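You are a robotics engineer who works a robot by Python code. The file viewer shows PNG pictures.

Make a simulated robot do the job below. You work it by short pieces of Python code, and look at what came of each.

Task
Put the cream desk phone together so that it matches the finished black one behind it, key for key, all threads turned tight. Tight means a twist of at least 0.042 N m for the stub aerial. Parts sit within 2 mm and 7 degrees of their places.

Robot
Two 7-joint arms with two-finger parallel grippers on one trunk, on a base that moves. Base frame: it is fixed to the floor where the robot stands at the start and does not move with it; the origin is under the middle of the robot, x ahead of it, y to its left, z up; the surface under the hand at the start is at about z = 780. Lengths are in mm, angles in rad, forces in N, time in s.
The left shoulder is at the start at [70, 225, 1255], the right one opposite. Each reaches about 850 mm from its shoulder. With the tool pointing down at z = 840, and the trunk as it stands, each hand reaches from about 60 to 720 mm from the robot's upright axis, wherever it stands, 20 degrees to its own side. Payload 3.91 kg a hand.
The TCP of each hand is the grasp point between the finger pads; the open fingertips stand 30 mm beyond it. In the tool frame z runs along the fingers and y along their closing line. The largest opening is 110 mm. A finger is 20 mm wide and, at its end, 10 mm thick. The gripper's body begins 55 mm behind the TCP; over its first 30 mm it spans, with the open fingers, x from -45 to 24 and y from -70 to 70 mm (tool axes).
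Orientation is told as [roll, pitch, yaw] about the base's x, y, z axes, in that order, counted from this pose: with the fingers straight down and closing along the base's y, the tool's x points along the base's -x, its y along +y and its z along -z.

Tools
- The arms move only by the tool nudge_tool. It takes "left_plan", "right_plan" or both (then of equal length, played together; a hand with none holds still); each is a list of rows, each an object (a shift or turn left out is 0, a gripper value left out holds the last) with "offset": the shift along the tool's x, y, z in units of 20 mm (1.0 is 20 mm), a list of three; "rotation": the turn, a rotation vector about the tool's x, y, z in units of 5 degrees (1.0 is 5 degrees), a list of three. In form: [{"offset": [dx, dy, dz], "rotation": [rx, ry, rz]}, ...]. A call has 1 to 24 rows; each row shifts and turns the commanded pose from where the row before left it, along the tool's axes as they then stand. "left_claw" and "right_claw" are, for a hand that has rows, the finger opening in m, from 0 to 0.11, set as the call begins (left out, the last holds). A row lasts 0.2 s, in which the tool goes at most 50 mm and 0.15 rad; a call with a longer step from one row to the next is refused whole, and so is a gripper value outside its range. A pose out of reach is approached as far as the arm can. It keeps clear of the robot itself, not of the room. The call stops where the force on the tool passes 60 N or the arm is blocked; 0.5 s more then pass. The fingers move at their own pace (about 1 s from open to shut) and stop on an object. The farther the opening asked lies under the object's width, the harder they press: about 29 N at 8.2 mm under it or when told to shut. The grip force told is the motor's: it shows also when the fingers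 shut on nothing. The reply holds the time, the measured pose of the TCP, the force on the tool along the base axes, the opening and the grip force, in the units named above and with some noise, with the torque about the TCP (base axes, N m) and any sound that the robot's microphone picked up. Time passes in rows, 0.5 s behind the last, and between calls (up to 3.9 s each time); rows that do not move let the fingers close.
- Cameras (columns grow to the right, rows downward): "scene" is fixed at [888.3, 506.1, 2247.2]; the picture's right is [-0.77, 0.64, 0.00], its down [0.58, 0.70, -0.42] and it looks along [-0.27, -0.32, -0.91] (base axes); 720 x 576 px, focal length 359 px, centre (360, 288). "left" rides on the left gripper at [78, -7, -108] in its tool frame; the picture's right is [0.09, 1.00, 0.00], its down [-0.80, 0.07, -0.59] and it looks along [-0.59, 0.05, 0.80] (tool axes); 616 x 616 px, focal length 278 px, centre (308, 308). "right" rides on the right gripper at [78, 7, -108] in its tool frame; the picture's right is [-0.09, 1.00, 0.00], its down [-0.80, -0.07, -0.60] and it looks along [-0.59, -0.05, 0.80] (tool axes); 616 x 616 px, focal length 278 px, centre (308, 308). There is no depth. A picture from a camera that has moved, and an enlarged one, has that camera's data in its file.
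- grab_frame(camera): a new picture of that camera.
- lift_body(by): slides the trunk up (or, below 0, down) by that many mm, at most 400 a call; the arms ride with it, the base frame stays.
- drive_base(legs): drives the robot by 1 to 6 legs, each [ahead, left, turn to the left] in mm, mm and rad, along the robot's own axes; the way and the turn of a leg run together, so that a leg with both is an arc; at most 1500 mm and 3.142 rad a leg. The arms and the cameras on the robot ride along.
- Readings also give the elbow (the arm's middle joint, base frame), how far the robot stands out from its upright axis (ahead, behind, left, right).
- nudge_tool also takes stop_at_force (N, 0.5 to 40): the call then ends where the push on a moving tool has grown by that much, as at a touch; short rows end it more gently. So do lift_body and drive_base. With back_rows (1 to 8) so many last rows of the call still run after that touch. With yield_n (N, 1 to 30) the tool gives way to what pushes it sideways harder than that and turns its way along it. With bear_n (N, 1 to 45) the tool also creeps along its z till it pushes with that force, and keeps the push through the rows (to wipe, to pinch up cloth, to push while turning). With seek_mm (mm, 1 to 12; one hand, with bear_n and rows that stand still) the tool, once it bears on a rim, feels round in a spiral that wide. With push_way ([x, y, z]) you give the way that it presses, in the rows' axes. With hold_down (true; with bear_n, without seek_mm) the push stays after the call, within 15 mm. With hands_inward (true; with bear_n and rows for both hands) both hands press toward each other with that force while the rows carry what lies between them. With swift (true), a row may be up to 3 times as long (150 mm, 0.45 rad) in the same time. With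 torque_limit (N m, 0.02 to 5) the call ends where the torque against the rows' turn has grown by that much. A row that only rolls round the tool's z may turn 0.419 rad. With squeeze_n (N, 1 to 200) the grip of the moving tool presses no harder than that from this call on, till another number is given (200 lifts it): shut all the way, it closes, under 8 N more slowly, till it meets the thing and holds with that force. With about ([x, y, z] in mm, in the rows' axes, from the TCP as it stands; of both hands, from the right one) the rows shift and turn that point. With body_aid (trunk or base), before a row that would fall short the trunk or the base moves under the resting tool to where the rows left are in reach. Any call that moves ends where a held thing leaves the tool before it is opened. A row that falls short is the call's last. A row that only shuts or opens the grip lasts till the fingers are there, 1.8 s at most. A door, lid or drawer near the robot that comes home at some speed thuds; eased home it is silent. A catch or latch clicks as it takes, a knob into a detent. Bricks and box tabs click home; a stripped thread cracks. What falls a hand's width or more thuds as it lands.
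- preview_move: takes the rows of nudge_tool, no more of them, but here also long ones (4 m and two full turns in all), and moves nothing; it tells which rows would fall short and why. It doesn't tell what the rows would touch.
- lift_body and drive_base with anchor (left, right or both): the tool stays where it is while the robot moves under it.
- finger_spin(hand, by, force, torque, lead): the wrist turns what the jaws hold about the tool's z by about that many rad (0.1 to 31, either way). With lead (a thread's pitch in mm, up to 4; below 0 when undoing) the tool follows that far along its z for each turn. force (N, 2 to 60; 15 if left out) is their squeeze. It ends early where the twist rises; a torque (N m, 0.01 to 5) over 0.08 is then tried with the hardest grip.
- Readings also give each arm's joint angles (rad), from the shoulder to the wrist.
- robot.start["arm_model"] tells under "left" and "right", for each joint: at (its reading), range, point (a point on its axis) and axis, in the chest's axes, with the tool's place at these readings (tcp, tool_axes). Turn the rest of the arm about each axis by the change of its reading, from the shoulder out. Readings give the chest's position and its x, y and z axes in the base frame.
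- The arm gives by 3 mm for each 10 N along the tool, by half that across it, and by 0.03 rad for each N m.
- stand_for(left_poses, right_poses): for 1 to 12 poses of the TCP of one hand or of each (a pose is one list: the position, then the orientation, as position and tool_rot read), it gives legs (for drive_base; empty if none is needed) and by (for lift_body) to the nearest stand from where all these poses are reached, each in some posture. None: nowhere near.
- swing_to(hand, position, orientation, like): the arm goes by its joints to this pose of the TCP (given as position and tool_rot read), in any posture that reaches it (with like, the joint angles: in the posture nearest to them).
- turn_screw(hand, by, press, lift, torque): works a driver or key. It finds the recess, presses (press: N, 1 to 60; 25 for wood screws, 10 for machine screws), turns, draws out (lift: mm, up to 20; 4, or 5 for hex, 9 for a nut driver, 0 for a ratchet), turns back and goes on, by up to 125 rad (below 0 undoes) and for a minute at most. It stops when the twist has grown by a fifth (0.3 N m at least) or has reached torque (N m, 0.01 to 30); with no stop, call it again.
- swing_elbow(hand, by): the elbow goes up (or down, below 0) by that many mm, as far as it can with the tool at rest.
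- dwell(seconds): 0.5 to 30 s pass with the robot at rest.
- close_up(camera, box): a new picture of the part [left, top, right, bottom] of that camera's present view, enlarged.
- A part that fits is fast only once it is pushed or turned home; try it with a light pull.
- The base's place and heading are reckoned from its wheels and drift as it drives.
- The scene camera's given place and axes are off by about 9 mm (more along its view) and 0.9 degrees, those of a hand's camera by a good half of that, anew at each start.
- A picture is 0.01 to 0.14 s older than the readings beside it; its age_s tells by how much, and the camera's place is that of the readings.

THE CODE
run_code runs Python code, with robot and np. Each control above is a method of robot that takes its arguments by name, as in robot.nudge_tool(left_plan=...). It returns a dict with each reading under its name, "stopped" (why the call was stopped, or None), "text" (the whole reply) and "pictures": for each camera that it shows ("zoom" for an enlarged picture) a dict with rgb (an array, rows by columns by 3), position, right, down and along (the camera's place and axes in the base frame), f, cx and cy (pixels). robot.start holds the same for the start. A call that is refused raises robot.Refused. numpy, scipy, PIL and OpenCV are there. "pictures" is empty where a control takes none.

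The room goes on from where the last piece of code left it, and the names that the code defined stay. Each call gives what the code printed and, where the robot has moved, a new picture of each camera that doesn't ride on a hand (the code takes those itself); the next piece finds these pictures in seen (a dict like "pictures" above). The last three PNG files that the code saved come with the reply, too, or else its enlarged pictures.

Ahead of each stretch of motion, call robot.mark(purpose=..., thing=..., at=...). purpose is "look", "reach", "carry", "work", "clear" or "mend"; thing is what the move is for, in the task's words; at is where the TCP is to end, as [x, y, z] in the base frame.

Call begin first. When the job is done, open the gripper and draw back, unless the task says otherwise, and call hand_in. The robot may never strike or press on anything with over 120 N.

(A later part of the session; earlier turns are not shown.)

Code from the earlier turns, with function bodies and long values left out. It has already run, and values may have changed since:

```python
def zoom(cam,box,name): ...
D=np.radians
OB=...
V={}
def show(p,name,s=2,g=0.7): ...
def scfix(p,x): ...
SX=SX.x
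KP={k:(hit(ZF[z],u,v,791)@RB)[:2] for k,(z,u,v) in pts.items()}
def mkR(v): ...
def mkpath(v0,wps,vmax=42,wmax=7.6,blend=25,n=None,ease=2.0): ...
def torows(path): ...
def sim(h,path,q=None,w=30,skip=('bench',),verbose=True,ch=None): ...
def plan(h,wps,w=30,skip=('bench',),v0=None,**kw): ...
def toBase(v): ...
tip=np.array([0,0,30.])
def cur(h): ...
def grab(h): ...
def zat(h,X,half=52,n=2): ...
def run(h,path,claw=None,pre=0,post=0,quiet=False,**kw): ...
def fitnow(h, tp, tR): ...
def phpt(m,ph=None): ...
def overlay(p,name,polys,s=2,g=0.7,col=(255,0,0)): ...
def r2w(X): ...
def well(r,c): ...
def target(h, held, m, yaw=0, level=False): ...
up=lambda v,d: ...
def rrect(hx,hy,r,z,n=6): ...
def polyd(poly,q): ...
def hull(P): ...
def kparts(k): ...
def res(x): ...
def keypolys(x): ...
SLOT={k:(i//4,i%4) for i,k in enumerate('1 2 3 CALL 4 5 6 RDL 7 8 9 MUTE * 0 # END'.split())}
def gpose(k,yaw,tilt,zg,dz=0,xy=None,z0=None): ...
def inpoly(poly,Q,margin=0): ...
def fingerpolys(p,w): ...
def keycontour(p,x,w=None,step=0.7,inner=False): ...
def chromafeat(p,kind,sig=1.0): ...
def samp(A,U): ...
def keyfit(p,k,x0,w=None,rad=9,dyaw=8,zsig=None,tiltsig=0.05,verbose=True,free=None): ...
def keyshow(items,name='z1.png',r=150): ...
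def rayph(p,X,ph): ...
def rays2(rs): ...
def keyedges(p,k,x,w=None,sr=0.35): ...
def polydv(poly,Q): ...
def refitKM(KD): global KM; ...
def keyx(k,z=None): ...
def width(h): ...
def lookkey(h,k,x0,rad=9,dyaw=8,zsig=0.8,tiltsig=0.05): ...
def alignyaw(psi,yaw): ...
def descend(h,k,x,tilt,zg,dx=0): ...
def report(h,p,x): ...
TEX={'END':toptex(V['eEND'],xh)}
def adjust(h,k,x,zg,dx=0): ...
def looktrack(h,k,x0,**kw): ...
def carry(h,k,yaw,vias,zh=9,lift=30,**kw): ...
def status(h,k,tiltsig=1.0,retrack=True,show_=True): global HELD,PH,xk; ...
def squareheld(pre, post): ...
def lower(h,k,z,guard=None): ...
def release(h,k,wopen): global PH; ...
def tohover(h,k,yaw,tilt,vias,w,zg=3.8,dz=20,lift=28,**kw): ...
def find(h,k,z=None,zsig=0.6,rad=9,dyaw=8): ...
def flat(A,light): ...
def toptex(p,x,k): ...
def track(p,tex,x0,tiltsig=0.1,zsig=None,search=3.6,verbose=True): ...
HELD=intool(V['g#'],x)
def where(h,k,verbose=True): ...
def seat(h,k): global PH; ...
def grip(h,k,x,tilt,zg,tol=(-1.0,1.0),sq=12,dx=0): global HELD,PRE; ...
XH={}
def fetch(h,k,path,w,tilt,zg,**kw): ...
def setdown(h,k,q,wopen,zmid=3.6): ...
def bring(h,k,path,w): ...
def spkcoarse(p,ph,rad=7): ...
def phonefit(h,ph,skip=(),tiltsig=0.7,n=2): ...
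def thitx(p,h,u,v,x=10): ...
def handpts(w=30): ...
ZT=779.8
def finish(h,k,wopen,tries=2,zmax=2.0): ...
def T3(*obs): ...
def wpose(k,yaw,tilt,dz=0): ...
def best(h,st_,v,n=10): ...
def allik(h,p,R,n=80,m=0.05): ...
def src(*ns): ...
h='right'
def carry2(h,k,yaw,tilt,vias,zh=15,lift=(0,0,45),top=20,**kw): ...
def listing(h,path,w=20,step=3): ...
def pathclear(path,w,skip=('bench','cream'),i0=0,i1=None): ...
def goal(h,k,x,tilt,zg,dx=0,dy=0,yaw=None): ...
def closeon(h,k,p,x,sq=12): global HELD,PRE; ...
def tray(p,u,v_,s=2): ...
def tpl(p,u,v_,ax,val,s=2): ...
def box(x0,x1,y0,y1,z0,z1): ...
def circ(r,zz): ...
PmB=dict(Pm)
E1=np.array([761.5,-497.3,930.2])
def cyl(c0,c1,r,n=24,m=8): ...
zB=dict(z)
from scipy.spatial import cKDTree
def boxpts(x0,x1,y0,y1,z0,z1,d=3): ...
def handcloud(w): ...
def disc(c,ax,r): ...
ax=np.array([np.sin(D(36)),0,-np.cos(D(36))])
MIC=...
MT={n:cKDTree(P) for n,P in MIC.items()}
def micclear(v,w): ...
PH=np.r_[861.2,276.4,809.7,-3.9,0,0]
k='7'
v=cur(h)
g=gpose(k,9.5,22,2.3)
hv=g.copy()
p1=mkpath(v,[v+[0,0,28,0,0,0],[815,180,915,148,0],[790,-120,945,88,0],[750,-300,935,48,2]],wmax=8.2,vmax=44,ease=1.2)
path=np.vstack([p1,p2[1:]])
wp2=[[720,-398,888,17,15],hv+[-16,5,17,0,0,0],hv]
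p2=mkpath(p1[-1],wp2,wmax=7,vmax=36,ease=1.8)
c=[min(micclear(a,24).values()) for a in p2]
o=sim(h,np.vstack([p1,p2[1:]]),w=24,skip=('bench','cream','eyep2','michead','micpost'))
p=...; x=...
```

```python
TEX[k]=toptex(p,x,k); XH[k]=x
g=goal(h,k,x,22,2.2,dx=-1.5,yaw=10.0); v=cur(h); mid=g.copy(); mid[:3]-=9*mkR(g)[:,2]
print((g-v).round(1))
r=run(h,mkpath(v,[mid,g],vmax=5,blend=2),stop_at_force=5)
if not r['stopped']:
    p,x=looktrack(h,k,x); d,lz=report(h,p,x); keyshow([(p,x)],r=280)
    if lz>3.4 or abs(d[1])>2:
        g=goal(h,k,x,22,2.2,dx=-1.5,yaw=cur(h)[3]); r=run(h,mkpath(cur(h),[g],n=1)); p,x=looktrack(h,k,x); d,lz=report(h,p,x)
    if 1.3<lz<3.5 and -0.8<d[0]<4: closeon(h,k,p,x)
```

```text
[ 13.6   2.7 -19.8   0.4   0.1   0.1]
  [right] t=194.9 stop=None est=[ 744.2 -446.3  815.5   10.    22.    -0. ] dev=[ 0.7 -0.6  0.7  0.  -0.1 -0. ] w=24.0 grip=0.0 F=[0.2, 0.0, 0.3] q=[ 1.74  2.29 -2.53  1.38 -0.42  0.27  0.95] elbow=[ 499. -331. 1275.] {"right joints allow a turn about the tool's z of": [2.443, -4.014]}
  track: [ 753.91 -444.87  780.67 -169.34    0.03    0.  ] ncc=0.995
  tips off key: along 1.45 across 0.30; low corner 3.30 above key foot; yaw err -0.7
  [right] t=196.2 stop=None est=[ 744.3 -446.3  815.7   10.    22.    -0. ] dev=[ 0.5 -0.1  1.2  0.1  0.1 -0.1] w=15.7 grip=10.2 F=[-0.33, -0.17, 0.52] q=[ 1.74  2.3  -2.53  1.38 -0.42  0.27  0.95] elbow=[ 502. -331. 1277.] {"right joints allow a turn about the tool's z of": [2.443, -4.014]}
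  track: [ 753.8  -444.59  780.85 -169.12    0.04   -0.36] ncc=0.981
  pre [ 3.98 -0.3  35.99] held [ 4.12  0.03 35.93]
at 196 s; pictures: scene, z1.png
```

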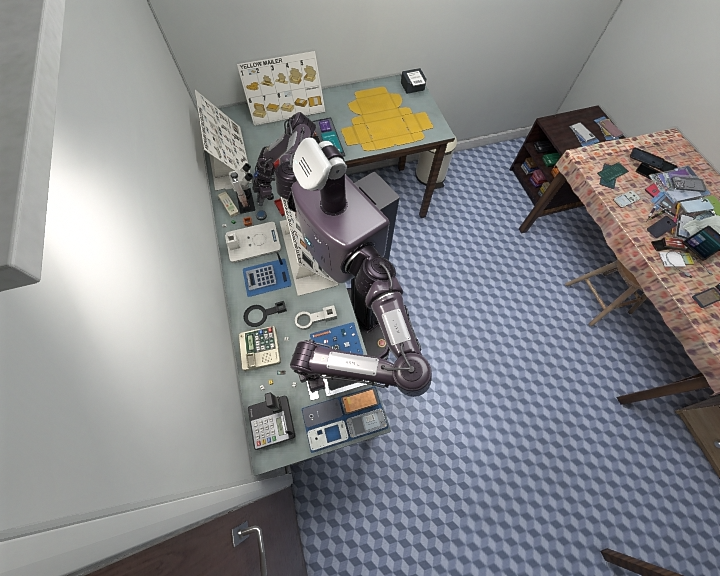

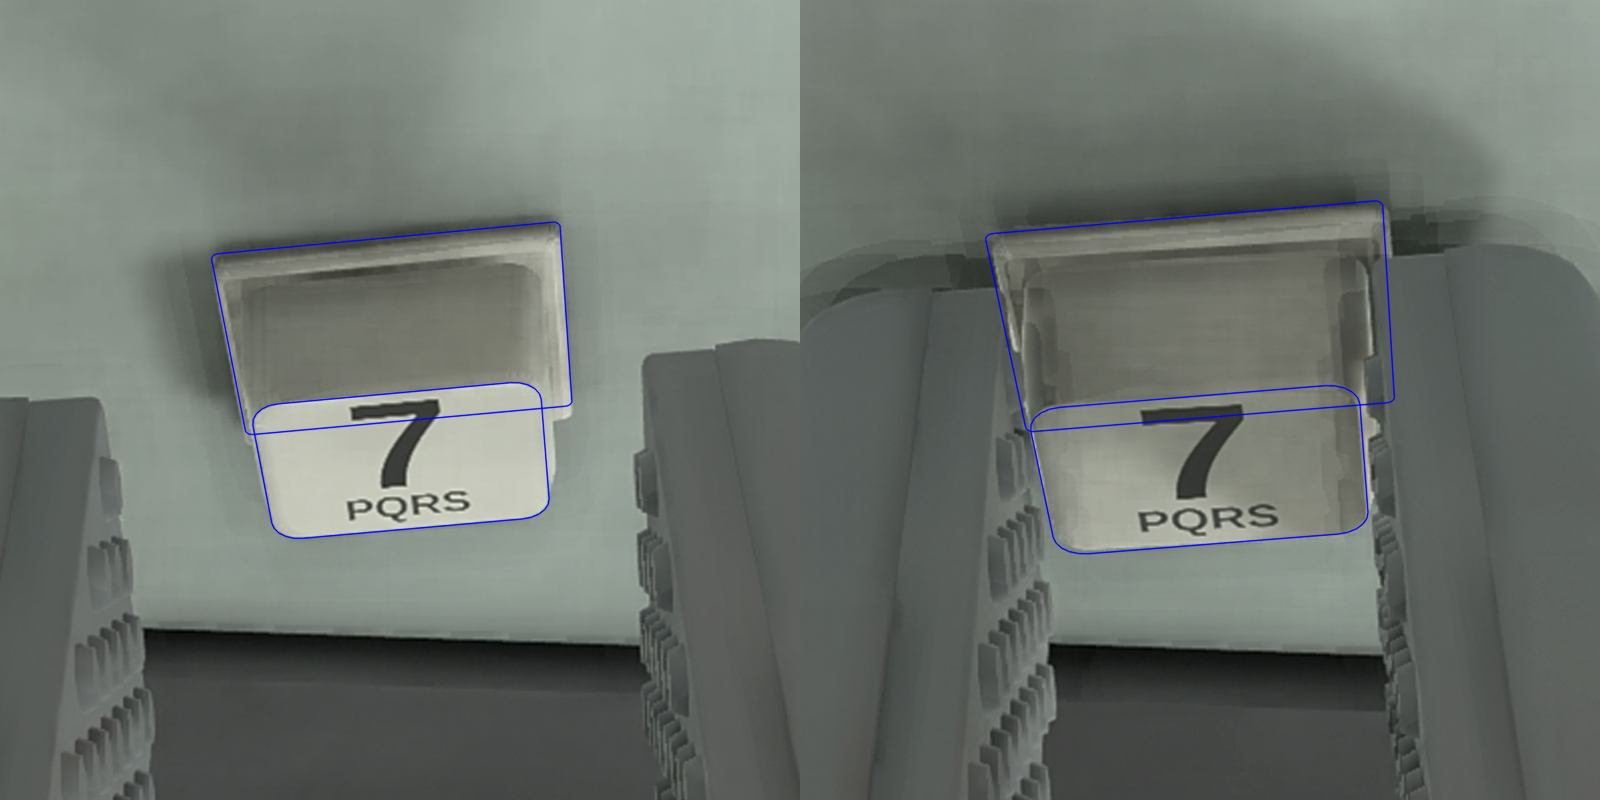

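```python
v=cur(h); xh=fitnow(h,*HELD); w=v.copy(); w[3]=176+((PH[3]-(xh[3]+176-v[3]))+180)%360-180; w[4]=11; w[5]=0; w[:3]=phpt(well(*SLOT[k])+[0,0,16])-mkR(w)@HELD[0]
hv=v.copy(); hv[:3]+=-24*mkR(v)[:,2]+[-6,0,0]
p1=mkpath(v,[hv,hv+[-14,6,18,0,0,0],[720,-398,888,17,15],[750,-300,935,48,2],[790,-120,945,88,0],[797,-50,940,101,2]],wmax=8.2,vmax=44,ease=2,blend=14)
wp2=[[822,190,915,150,8],w+[-8,-8,22,-3,0,0],w]
p2=mkpath(p1[-1],wp2,wmax=8.2,vmax=44,ease=1.5); path=np.vstack([p1,p2[1:]])
o=sim(h,path,w=17,skip=('bench','cream','eyep2','michead','micpost')); c=[min(micclear(a,17).values()) for a in p1[:10]]; print(len(p1)-1,len(p2)-1,c)
wallc=lambda v,w=22: round(987.5-(handcloud(w)@mkR(v).T+v[:3])[:,0].max(),1)
print([wallc(a) for a in p2])
robot.mark(purpose='carry',thing='7 key',at=toBase(w-[0,0,14,0,0,0]))
if min(c[1:])>=c[0]-1 and wallc(w)>4:
    r=run(h,p1); V['Rp3']=grab(h); V['Rp3z']=zat(h,[790,-40,797],150,2)
    if not r['stopped']: q=bring(h,k,mkpath(cur(h),wp2,wmax=8.2,vmax=44,ease=1.5),w)
```

```text
right: rows 26, ikfail [], arm (16.5, 'wall', 16)@26, hand (-0.3, 'wall', 50)@26, self 121, end q [ 1.24  0.08 -1.78  1.12 -1.24 -0.   -0.09] elbow [ 859.   43. 1222.]
15 11 [9.5, 11.7, 19.7, 27.9, 53.0, 45.7, 57.0, 69.0, 92.8, 130.9]
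[np.float64(131.3), np.float64(129.3), np.float64(123.8), np.float64(118.3), np.float64(104.2), np.float64(87.3), np.float64(71.7), np.float64(56.5), np.float64(39.0), np.float64(23.3), np.float64(10.9), np.float64(6.7)]
  [right] t=200.4 stop=None est=[798.8 -48.5 939.6 100.9   1.9  -0. ] dev=[ 3.   2.4 -0.7 -0.2 -0.1 -0.1] w=15.7 grip=10.5 F=[0.6, 0.0, -0.9] q=[ 1.14  1.52 -1.67  2.36 -1.16 -0.37  0.92] elbow=[ 725. -317. 1305.] {"right joints allow a turn about the tool's z of": [2.094, -3.84]}
  [right] t=203.8 stop=None est=[855.2 310.  861.6 175.3  10.8   0.1] dev=[-2.7 -1.7 -0.3  0.1 -0.3  0.1] w=15.7 grip=10.1 F=[-0.8, -0.3, 0.3] q=[ 1.25  0.1  -1.79  1.18 -1.23 -0.02 -0.06] elbow=[ 867.   39. 1224.] {"right joints allow a turn about the tool's z of": [3.142, -3.491]}
  phone [862.5 276.3 810.8  -3.9  -0.4   0.1] e=0.24 n=50 | key-well [ -2.9   -1.19  14.46   0.03 -10.68  -0.82] ncc=0.98 held [ 3.93  0.04 36.26] low tip 19.41
at 204 s; pictures: scene, z1.png
```

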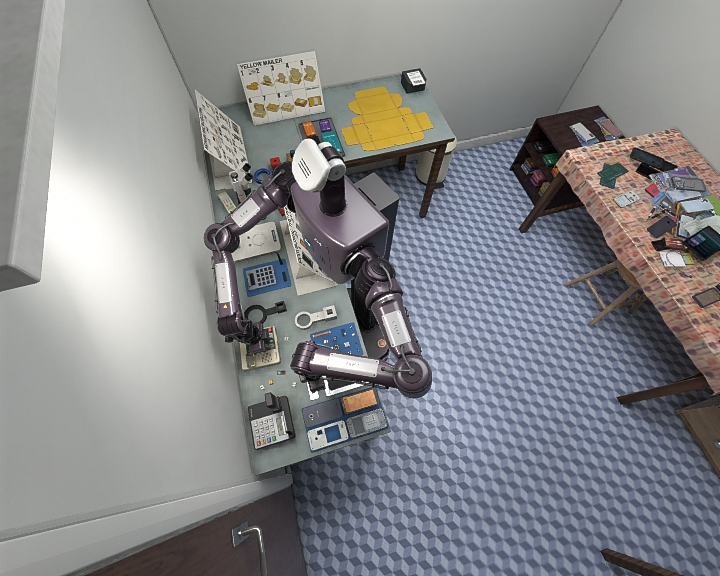

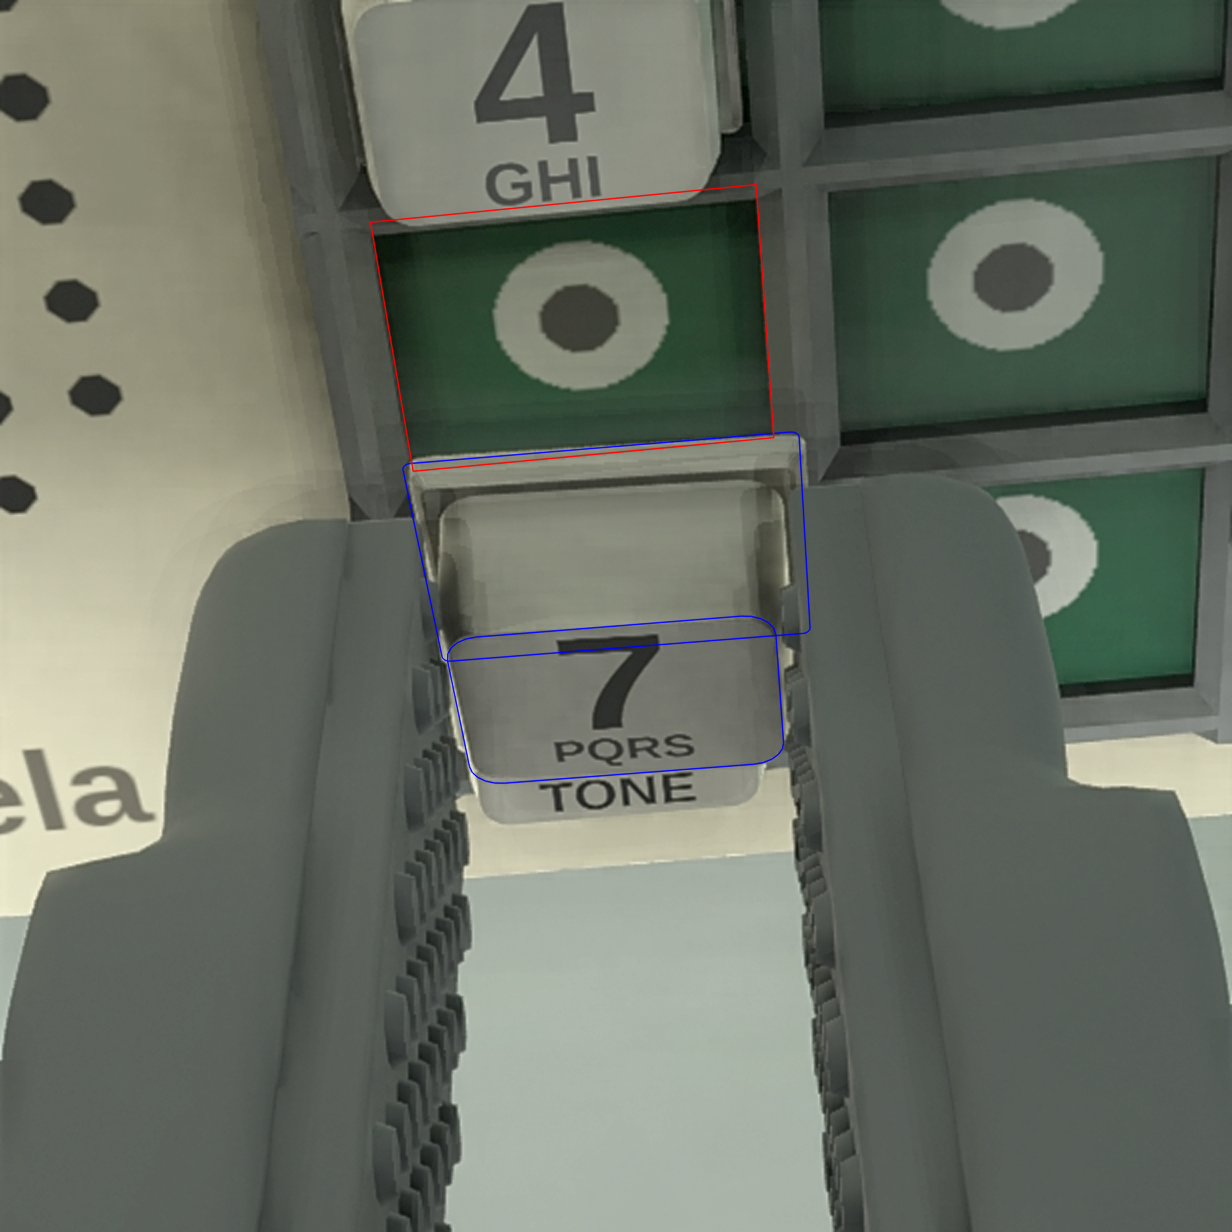

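```python
r=lower(h,k,5.0); q=status(h,k,tiltsig=0.02)
def touchdown(h,k,q,zgoal,ztop=3.0,off=(0,0)):
    w=target(h,HELD,well(*SLOT[k])+[off[0],off[1],zgoal]); v=cur(h)
    if abs(w[3]-v[3])<0.8: w[3]=v[3]
    print('  final',(w-v)[:4].round(2)); n=int(np.clip(np.ceil((v[2]-w[2])/0.9),3,10))
    mid=np.r_[w[:2],v[2]-max(0.2,(q[2]-ztop)*0.8),w[3:]]
    r=run(h,np.vstack([v]+[mid+(w-mid)*t for t in np.linspace(0,1,n)]),post=2,stop_at_force=2.5,quiet=True); print('  ',str(r['stopped'])[:50],r.get(h+'_mean force',r[h+'_force'])); return status(h,k,tiltsig=0.02)
if not r['stopped'] and np.abs(q[:2]).max()<2.5:
    q=touchdown(h,k,q,-0.2,4.2)
    if np.abs(q[:2]).max()<1.1 and q[2]<2.9: release(h,k,22.5)
```

```text
lower [ 3.05  1.   -9.44  0.  ]
  [right] t=204.9 stop=None est=[858.2 311.1 852.3 175.3  10.8   0.1] dev=[-0.7  0.4  0.9 -0.  -0.1  0.1] w=15.7 grip=10.3 F=[-1.1, 0.8, 0.6] q=[ 1.24  0.09 -1.8   1.13 -1.21 -0.01 -0.09] elbow=[ 860.   44. 1220.] {"right joints allow a turn about the tool's z of": [3.316, -3.491]}
  phone [861.7 276.3 809.5  -3.9  -0.4   0.1] e=0.25 n=50 | key-well [  0.81   0.11   6.51  -0.   -10.73  -0.85] ncc=0.98 held [ 3.96  0.04 36.2 ] low tip 11.42
  final [-0.77 -0.05 -6.71  0.  ]
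   stopped in row 8 (right hand): the force on the to [0.0, 1.3, 0.0]
  phone [860.6 276.  810.   -3.9  -0.5   0.1] e=0.25 n=49 | key-well [ -0.23  -0.52   2.95  -0.02 -10.69  -0.81] ncc=0.99 held [ 4.02  0.03 36.1 ] low tip 7.76
at 207 s; pictures: scene, z1.png
```

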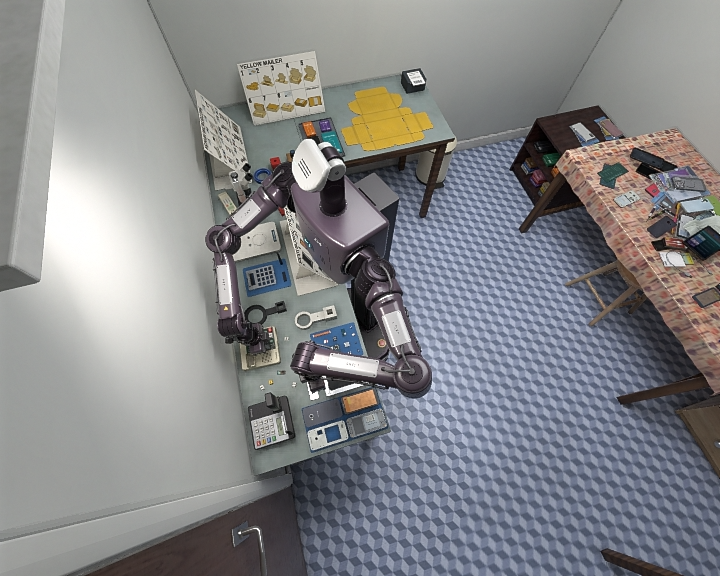

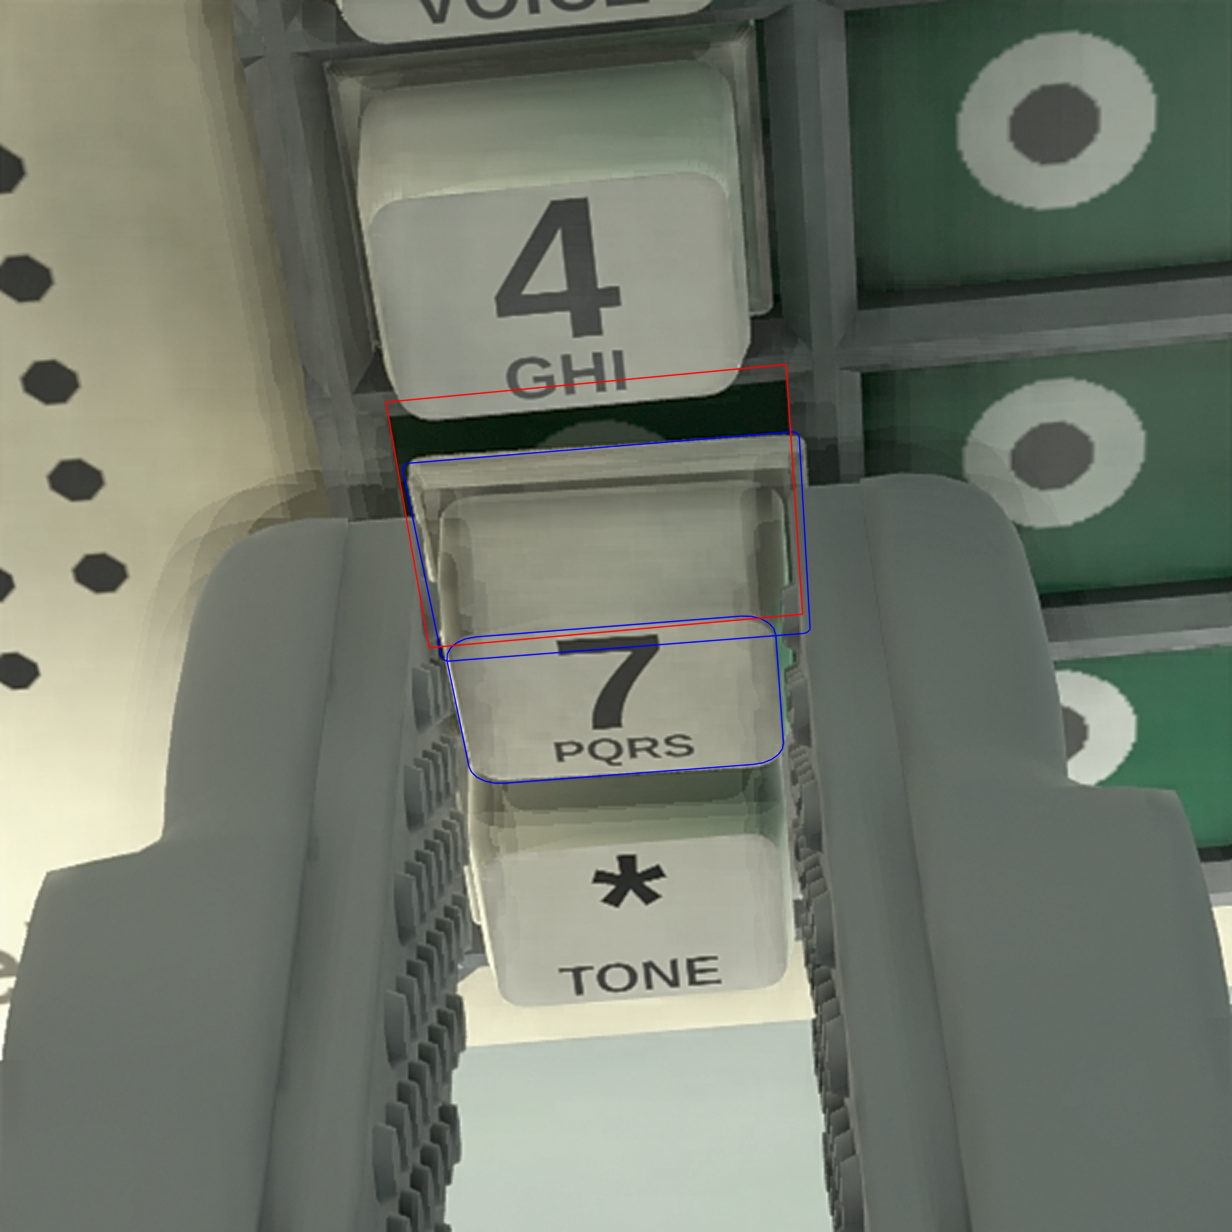

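```python
release(h,k,22.5)
```

```text
[right] t=208.0 stop=None est=[855.8 310.2 849.1 175.3  10.7   0.1] dev=[-0.4 -0.1 -0.4 -0.   0.1  0. ] w=22.9 grip=0.1 F=[0.72, 0.22, 0.43] q=[ 1.23  0.09 -1.8   1.13 -1.2  -0.01 -0.09] elbow=[ 862.   44. 1219.] {"right joints allow a turn about the tool's z of": [3.316, -3.491]}
  7: [1.04 0.06 1.51 0.77] ncc=0.988 per mm down [-0.83  0.06]; at z=0: [-0.22  0.15]
at 208 s; pictures: scene, z1.png
```

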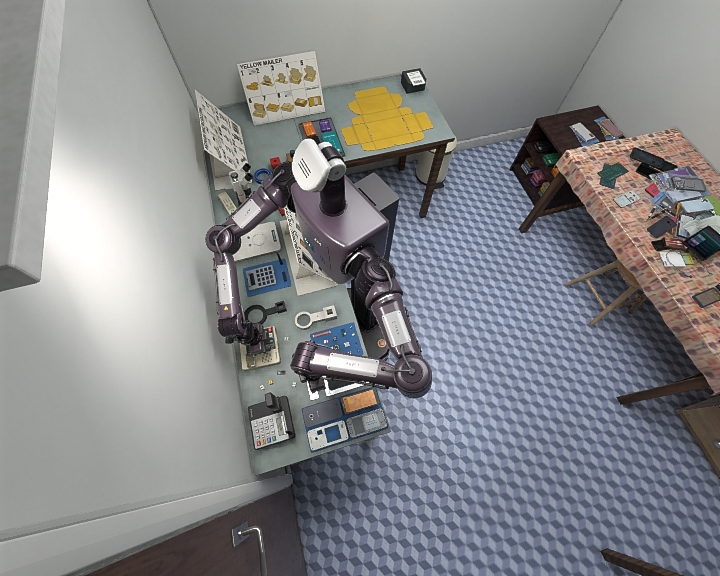

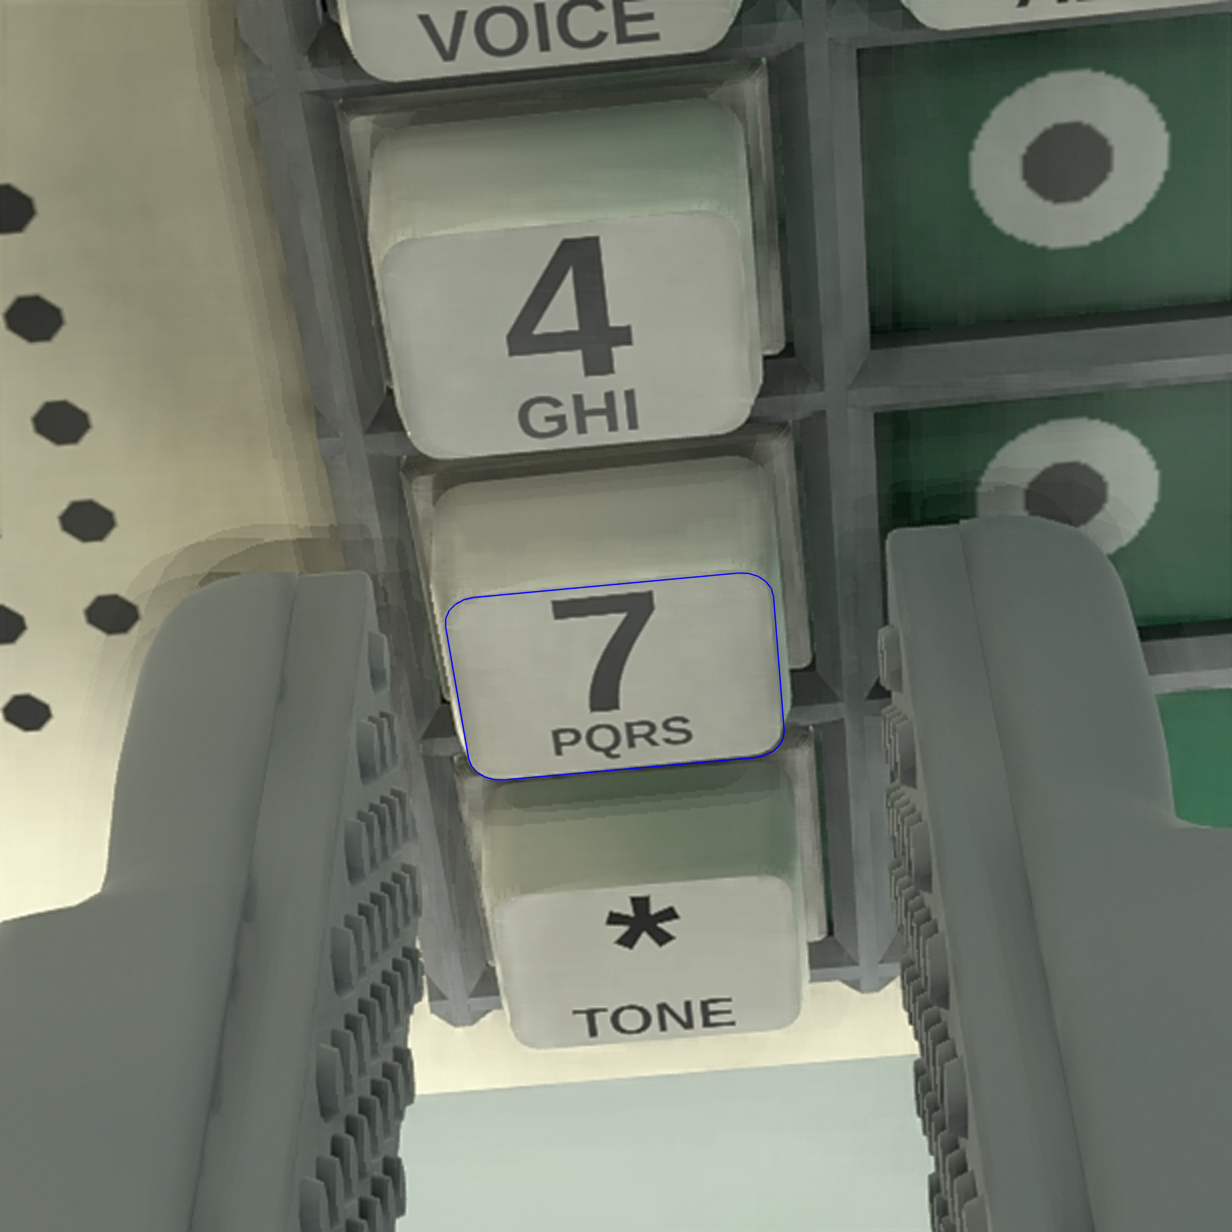

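```python
PH=np.r_[861.2,276.2,809.8,-3.9,0,0]
OB['micpost']=(807,845,-456,-420,995); OB['michead']=(779,868,-575,-476,940); OB['handset']=(862,955,-550,-388,805)
def allclear(path,w,i0=2,skip=('bench','cream','wall')):
    a=pathclear(path,w,skip,i0); return 'obj',min(a)[:2],'wall',min(wallc(v,w) for v in path[i0:]),'mic',min(min(micclear(v,w).values()) for v in path if v[1]<-200) if (path[:,1]<-200).any() else None
k='8'; v=cur(h); g=gpose(k,-9.8,12,3.4); hv=g.copy(); hv[:3]+=-23*mkR(g)[:,2]
path=plan(h,[v+[-7,0,28,0,0,0],[815,180,915,148,6],[812,-90,940,85,4],[885,-290,925,20,9],hv+[-10,5,28,2,0,0],hv],w=22,wmax=8.4,vmax=46,ease=1.0); print(allclear(path,22)); listing(h,path,22)
```

```text
right: rows 25, ikfail [], arm (18.6, 'wall', 16)@0, hand (1.2, 'wall', 50)@0, self 128, end q [ 1.15  1.61 -2.07  1.39 -0.47  0.08  1.98] elbow [ 698. -328. 1315.]
('obj', (7.5, 'handset'), 'wall', np.float64(17.7), 'mic', 39.3)
0 [856. 310. 849. 175.  11.   0.] (18.6, 'wall', 16) (1.2, 'wall', 50) 130 [ 1.23  0.07 -1.81  1.1  -1.2  -0.   -0.1 ] [ 858.   47. 1220.]
3 [834. 253. 894. 163.   9.   0.] (40.8, 'wall', 16) (31.1, 'wall', 50) 159 [ 1.24  0.36 -1.72  1.56 -1.27 -0.16  0.25] [ 877.  -34. 1231.]
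6 [815. 138. 919. 138.   6.   0.] (66.4, 'wall', 5) (76.8, 'wall', 50) 156 [ 1.21  0.78 -1.68  2.02 -1.28 -0.31  0.69] [ 859. -158. 1243.]
9 [813.  30. 929. 113.   5.   0.] (78.1, 'wall', 16) (102.1, 'aerial', 79) 128 [ 1.16  1.21 -1.67  2.23 -1.19 -0.35  0.89] [ 793. -264. 1274.]
12 [812. -77. 939.  88.   4.   0.] (97.4, 'wall', 16) (63.6, 'aerial', 79) 158 [ 1.12  1.63 -1.68  2.3  -1.05 -0.3   0.95] [ 696. -329. 1324.]
15 [ 837. -159.  935.   63.    6.    0.] (96.7, 'wall', 16) (69.2, 'durrapost', 65) 225 [ 1.11  1.83 -1.72  2.17 -0.92 -0.17  1.07] [ 643. -342. 1350.]
18 [ 865. -236.  929.   38.    8.    0.] (79.3, 'wall', 14) (41.2, 'durrapost', 64) 253 [ 1.13  1.91 -1.76  1.98 -0.83 -0.06  1.29] [ 622. -344. 1358.]
21 [ 896. -307.  909.   13.   10.    0.] (59.5, 'wall', 14) (43.1, 'durrapost', 78) 255 [ 1.17  1.87 -1.85  1.75 -0.72  0.01  1.57] [ 631. -344. 1349.]
24 [ 932. -357.  848.   -9.   12.    0.] (30.9, 'wall', 14) (16.8, 'handset', 65) 262 [ 1.17  1.65 -2.04  1.44 -0.5   0.06  1.94] [ 687. -332. 1321.]
25 [ 936. -360.  837.  -10.   12.    0.] (26.8, 'wall', 14) (7.5, 'handset', 64) 262 [ 1.15  1.61 -2.07  1.39 -0.47  0.08  1.98] [ 698. -328. 1315.]
at 208 s; pictures: none, as the robot has not moved
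```

```python
path=mkpath(v,[v+[-7,0,28,-3,0,0],[815,180,915,148,6],[812,-90,940,85,4],[885,-290,925,20,9],hv+[-10,5,28,4,0,0],hv],wmax=8.4,vmax=46,n=24); print(np.abs(np.diff(path,axis=0)).max(0).round(1)); print(robot.preview_move(right_plan=torows(path))['text'])
robot.mark(purpose='reach',thing='8 key',at=toBase(g))
r=run(h,path,claw=22); p,x=find(h,k); V['R8']=grab(h); show(V['R8'],'a.png'); V['R8c']=zat(h,np.r_[KP['CALL'],785],52,3); V['R8h']=zat(h,[895,-420,800],140,2)
if not r['stopped'] and abs(x[2]-ZT)<2.6 and np.linalg.norm(x[:2]-KP[k])<8:
    TEX[k]=toptex(p,x,k); XH[k]=x; print(grip(h,k,x,12,3.2))
```

```text
[13.4 42.9 25.9  8.4  1.6  0. ]
every row is in reach
  [right] t=213.3 stop=None est=[ 938.2 -361.1  837.4   -9.7   11.8   -0. ] dev=[ 3.3 -2.5  0.5  0.1 -0.4 -0. ] w=22.9 grip=0.0 F=[0.8, -0.6, -0.7] q=[ 1.17  1.62 -2.07  1.4  -0.49  0.07  1.96] elbow=[ 697. -328. 1314.] {"right joints allow a turn about the tool's z of": [1.047, -4.887]}
  key 8: [ 943.84 -360.76  780.46   80.08    0.      0.01] n=145/151 med=0.029mm
  free-depth [ 943.82 -360.76  780.49   80.08]
  clear (4.2, 'handset', 64)
  [right] t=215.1 stop=None est=[ 937.6 -359.7  814.8   -9.9   12.     0. ] dev=[-0.4 -0.4 -2.1 -0.1 -0.2  0.2] w=22.9 grip=0.0 F=[-0.5, 0.3, -0.9] q=[ 1.11  1.55 -2.11  1.35 -0.39  0.09  2.02] elbow=[ 713. -324. 1302.] {"right joints allow a turn about the tool's z of": [0.873, -5.061]}
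  track: [ 945.41 -361.28  782.15   80.27    0.02   -0.  ] ncc=0.998
  tips off key: along -1.69 across 0.18; low corner 1.20 above key foot; yaw err -0.2
  adjust [ 1.64 -0.46  2.  ]
  [right] t=215.8 stop=None est=[ 939.2 -360.   816.4   -9.9   11.9    0. ] dev=[-0.6  1.  -2.2 -0.1 -0.2  0.1] w=22.9 grip=0.1 F=[-0.7, 0.4, -0.2] q=[ 1.12  1.55 -2.11  1.35 -0.4   0.09  2.02] elbow=[ 713. -326. 1305.] {"right joints allow a turn about the tool's z of": [0.873, -4.887]}
  track: [ 946.1  -362.5   781.82   80.27    0.03    0.  ] ncc=0.998
  tips off key: along -1.01 across 1.25; low corner 3.20 above key foot; yaw err -0.2
  [right] t=217.0 stop=None est=[ 939.1 -360.1  816.3  -10.    11.9    0.1] dev=[-0.8 -0.1 -1.1 -0.1 -0.   0.2] w=11.9 grip=10.8 F=[-0.03, -0.06, 0.41] q=[ 1.12  1.55 -2.11  1.35 -0.39  0.09  2.02] elbow=[ 713. -326. 1305.] {"right joints allow a turn about the tool's z of": [0.873, -4.887]}
  track: [ 946.18 -361.26  781.66   79.96   -0.04    0.02] ncc=0.990
  pre [ 0.1  -1.25 35.36] held [ 0.11  0.   35.35]
True
at 217 s; pictures: scene, a.png, z1.png
```

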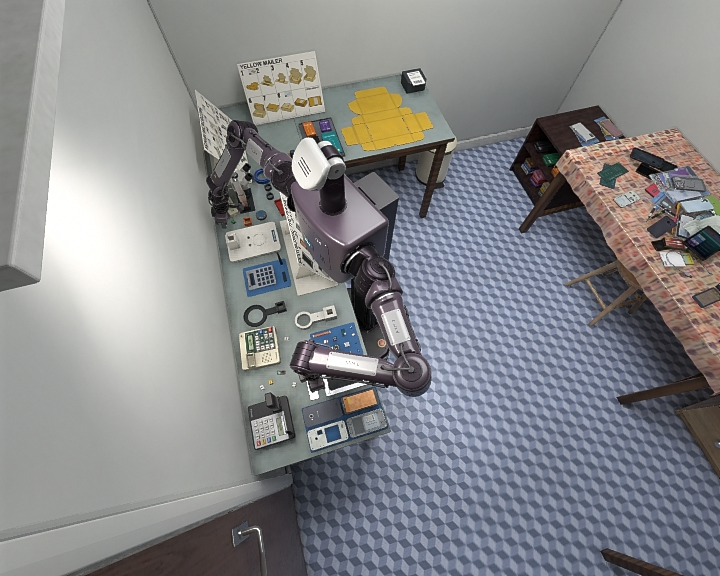

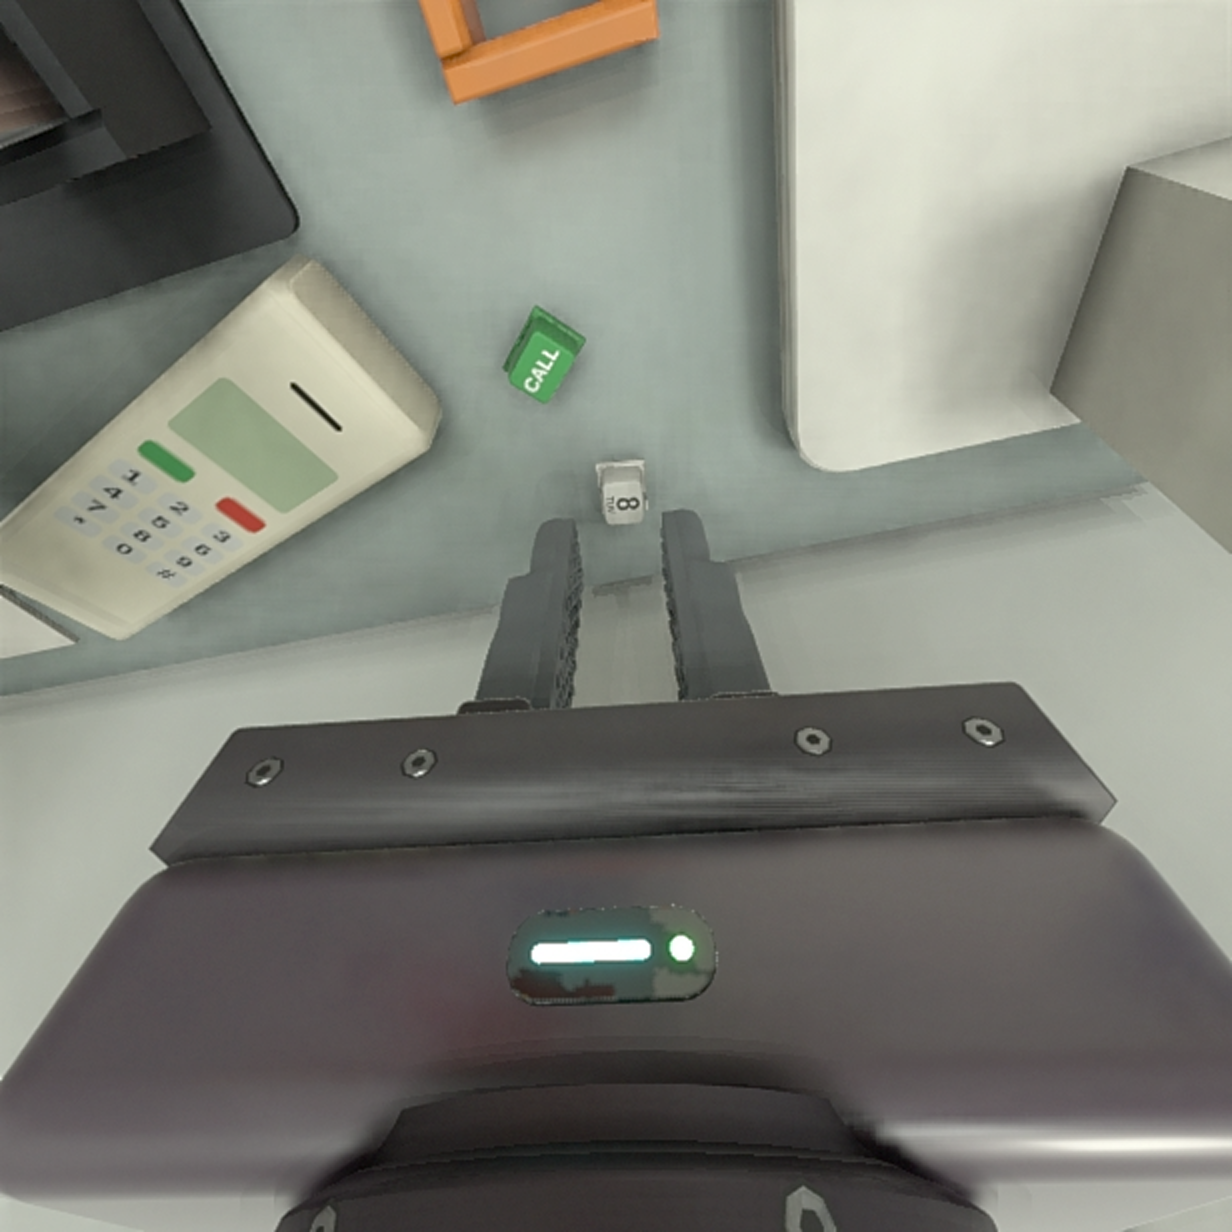

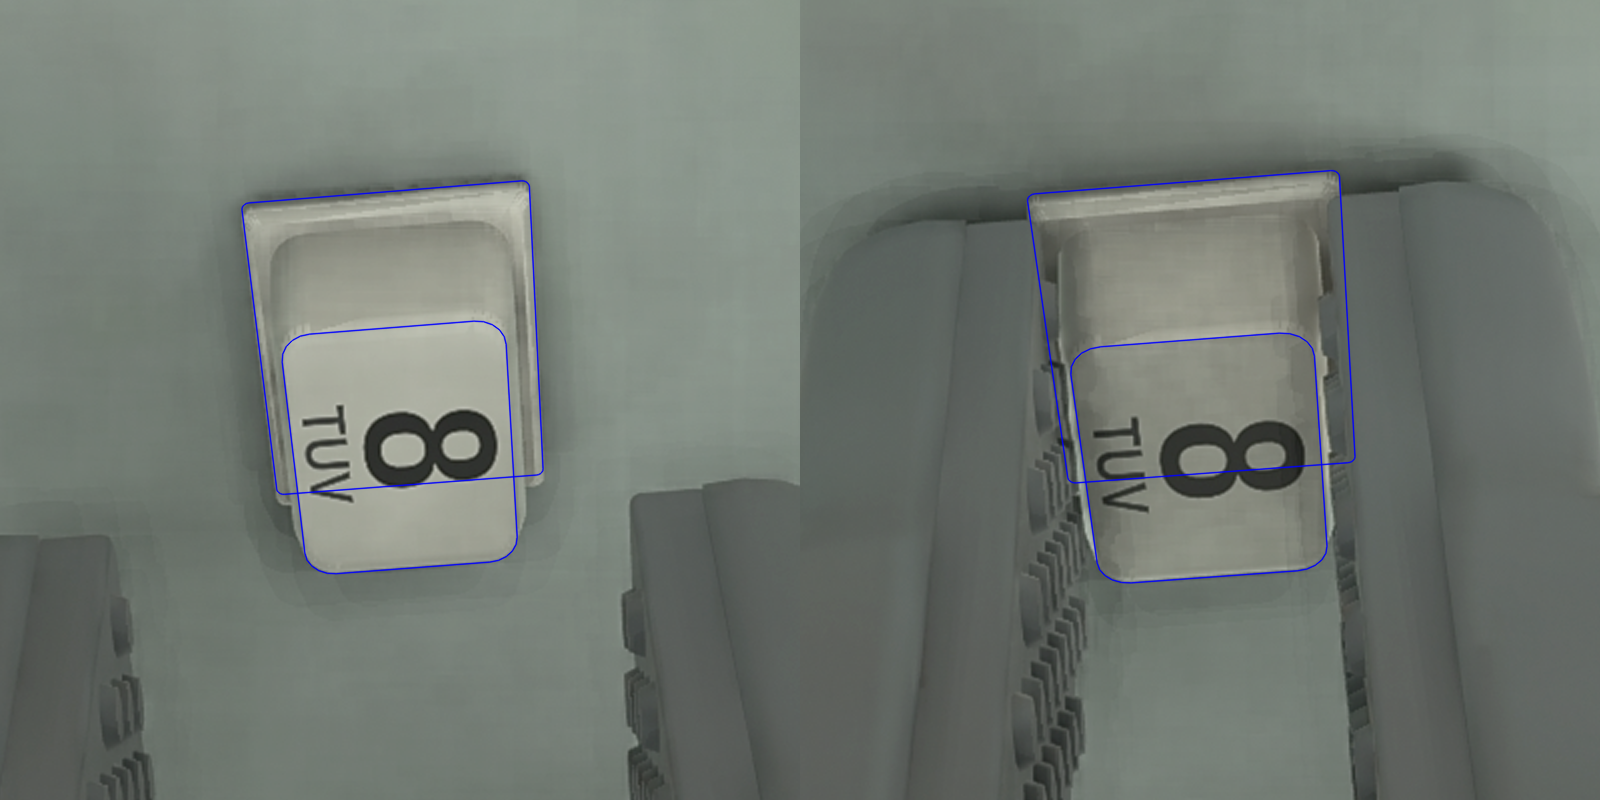

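```python
V['R8b']=grab(h)
v=cur(h); xh=fitnow(h,*HELD); w=v.copy(); w[3]=266+((PH[3]-(xh[3]+266-v[3]))+180)%360-180; w[5]=0; w[:3]=phpt(well(*SLOT[k])+[0,0,16])-mkR(w)@HELD[0]
p1=mkpath(v,[v+[-10,2,40,4,0,0],[890,-300,920,25,10],[830,-120,935,90,8],[812,40,925,150,9]],wmax=8.4,vmax=44,ease=1.5)
wp2=[[808,170,905,205,11],w+[-3,-8,22,-6,0,0],w]
p2=mkpath(p1[-1],wp2,wmax=8.4,vmax=44,ease=1.5); path=np.vstack([p1,p2[1:]]); o=sim(h,path,w=17,skip=('bench','cream','handset')); print(len(p1)-1,len(p2)-1); c=allclear(path,17,3); print(c)
robot.mark(purpose='carry',thing='8 key',at=toBase(w-[0,0,15,0,0,0]))
if c[1][0]>20 and c[3]>20 and min(oo[1][0] for oo in o)>15 and all(oo[0] for oo in o):
    r=run(h,p1); V['Rp4']=grab(h)
    if not r['stopped']: q=bring(h,k,mkpath(cur(h),wp2,wmax=8.4,vmax=44,ease=1.5),w)
```

```text
right: rows 38, ikfail [], arm (23.9, 'wall', 14)@0, hand (14.4, 'wall', 45)@0, self 122, end q [ 1.32 -0.09 -1.98  1.08 -1.33 -0.03 -1.5 ] elbow [ 845.   93. 1244.]
22 16
('obj', (34.9, 'durrapost'), 'wall', np.float64(35.1), 'mic', 41.1)
  [right] t=222.4 stop=None est=[811.6  41.1 924.2 150.    8.9   0. ] dev=[-0.6  1.9 -1.3 -0.  -0.1  0.1] w=11.8 grip=10.3 F=[0.2, -0.9, -0.4] q=[ 1.15  1.14 -1.65  2.16 -1.22 -0.25  0.25] elbow=[ 803. -251. 1266.] {"right joints allow a turn about the tool's z of": [2.793, -3.316]}
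  [right] t=226.8 stop=None est=[853.3 296.3 859.8 266.2  11.8   0.2] dev=[ 0.5  1.4 -0.9  0.  -0.3  0.3] w=11.8 grip=10.5 F=[0.4, 0.4, 1.0] q=[ 1.48 -0.15 -2.21  1.2  -1.15  0.17 -1.34] elbow=[ 846.  111. 1282.] {"right joints allow a turn about the tool's z of": [4.538, -1.92]}
  phone [860.3 275.1 809.7  -4.    0.3   0.3] e=0.28 n=46 | key-well [ 1.08  2.27 15.4   0.2  -0.42 -0.04] ncc=0.98 held [ 0.21  0.   35.3 ] low tip 18.54
at 227 s; pictures: scene, z1.png
```

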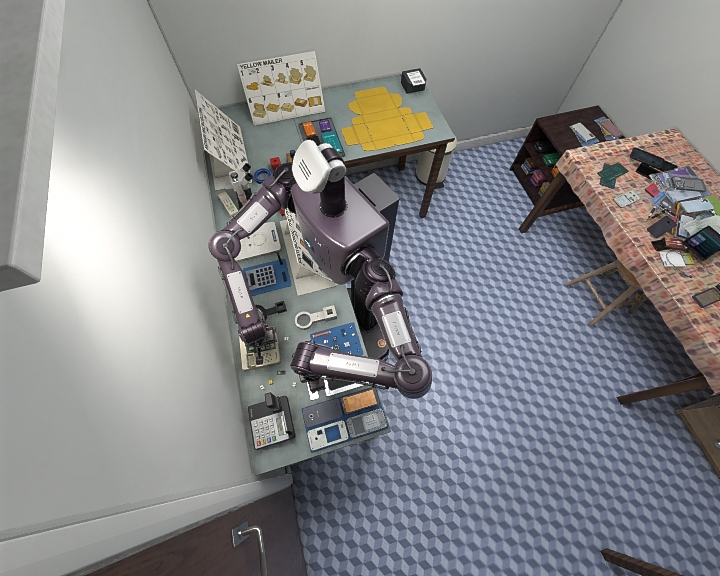

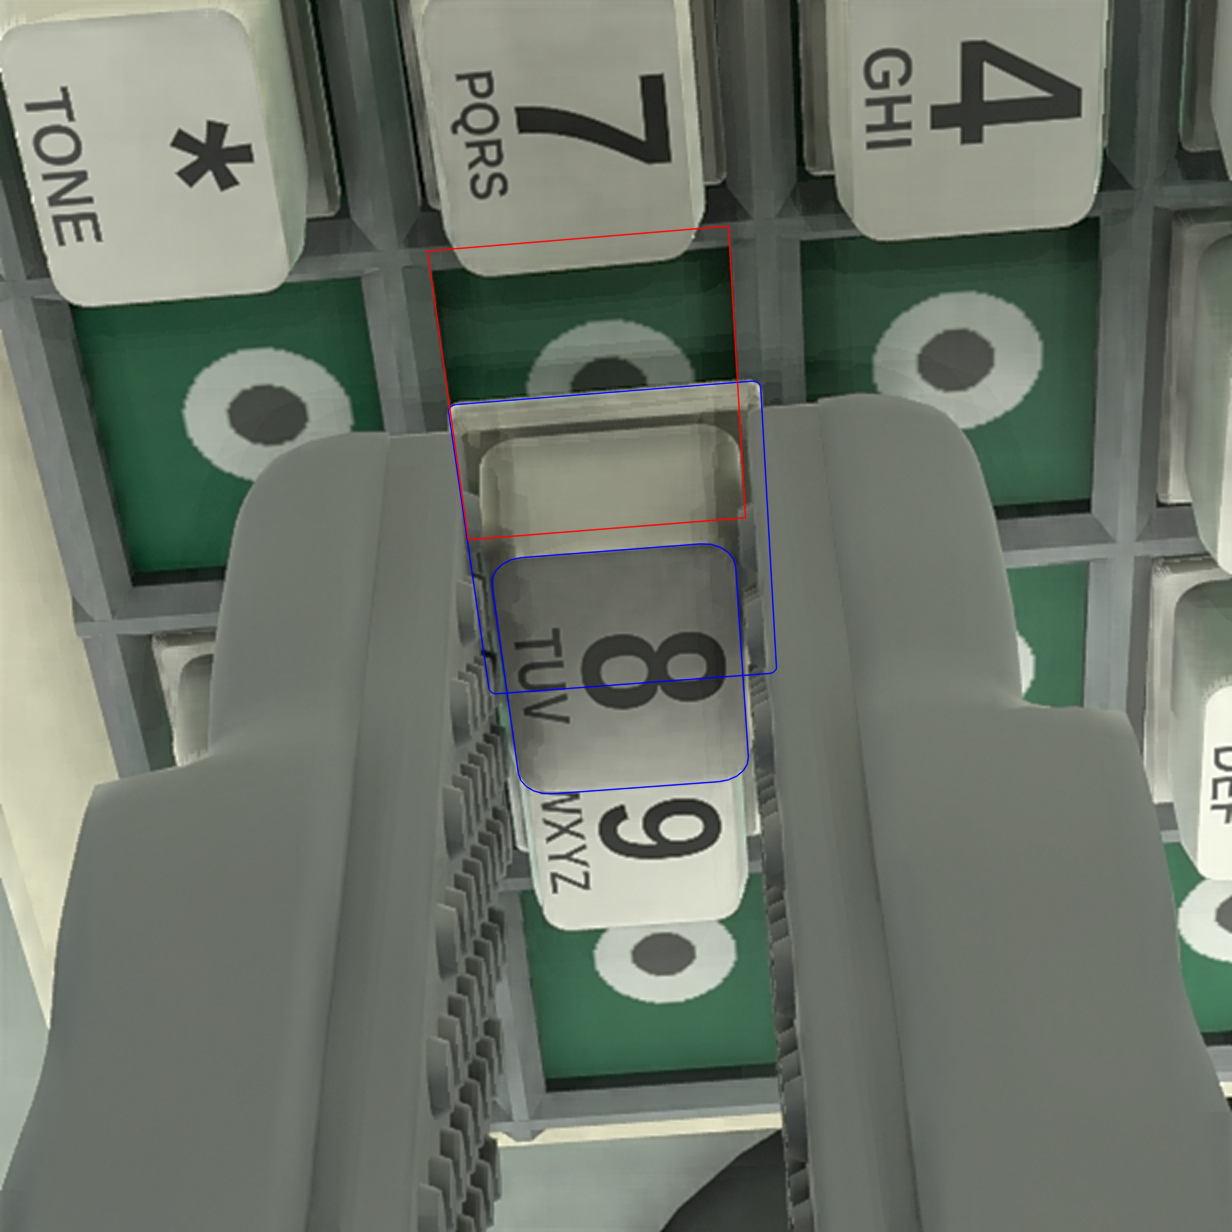

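```python
V['R_8']=grab(h); V['R_8']['PH']=PH.copy()
print(setdown(h,k,q,19,zmid=4.0))
```

```text
lower [ -1.27  -2.13 -11.4    0.  ]
  [right] t=227.9 stop=None est=[852.  294.3 848.3 266.2  11.8   0.2] dev=[ 0.2  0.9 -1.2 -0.1 -0.1  0.1] w=11.8 grip=10.7 F=[0.4, 0.4, -0.6] q=[ 1.45 -0.15 -2.22  1.18 -1.14  0.16 -1.34] elbow=[ 847.  110. 1274.] {"right joints allow a turn about the tool's z of": [4.538, -1.92]}
  phone [860.  277.  809.8  -4.    0.3   0.5] e=0.31 n=45 | key-well [ 0.46 -1.5   3.87  0.13 -0.41 -0.22] ncc=0.98 held [ 0.33  0.01 35.11] low tip 6.81
  final [-0.36  1.58 -5.45  0.  ]
   stopped in row 5 (right hand): the force on the to [1.2, -0.4, 1.1]
  phone [860.1 276.5 808.5  -4.    0.2   0.6] e=0.30 n=45 | key-well [-0.89  0.36  2.89  0.19 -0.44 -0.17] ncc=0.99 held [ 0.33  0.02 35.11] low tip 5.84
not released
False
at 229 s; pictures: scene, z1.png
```

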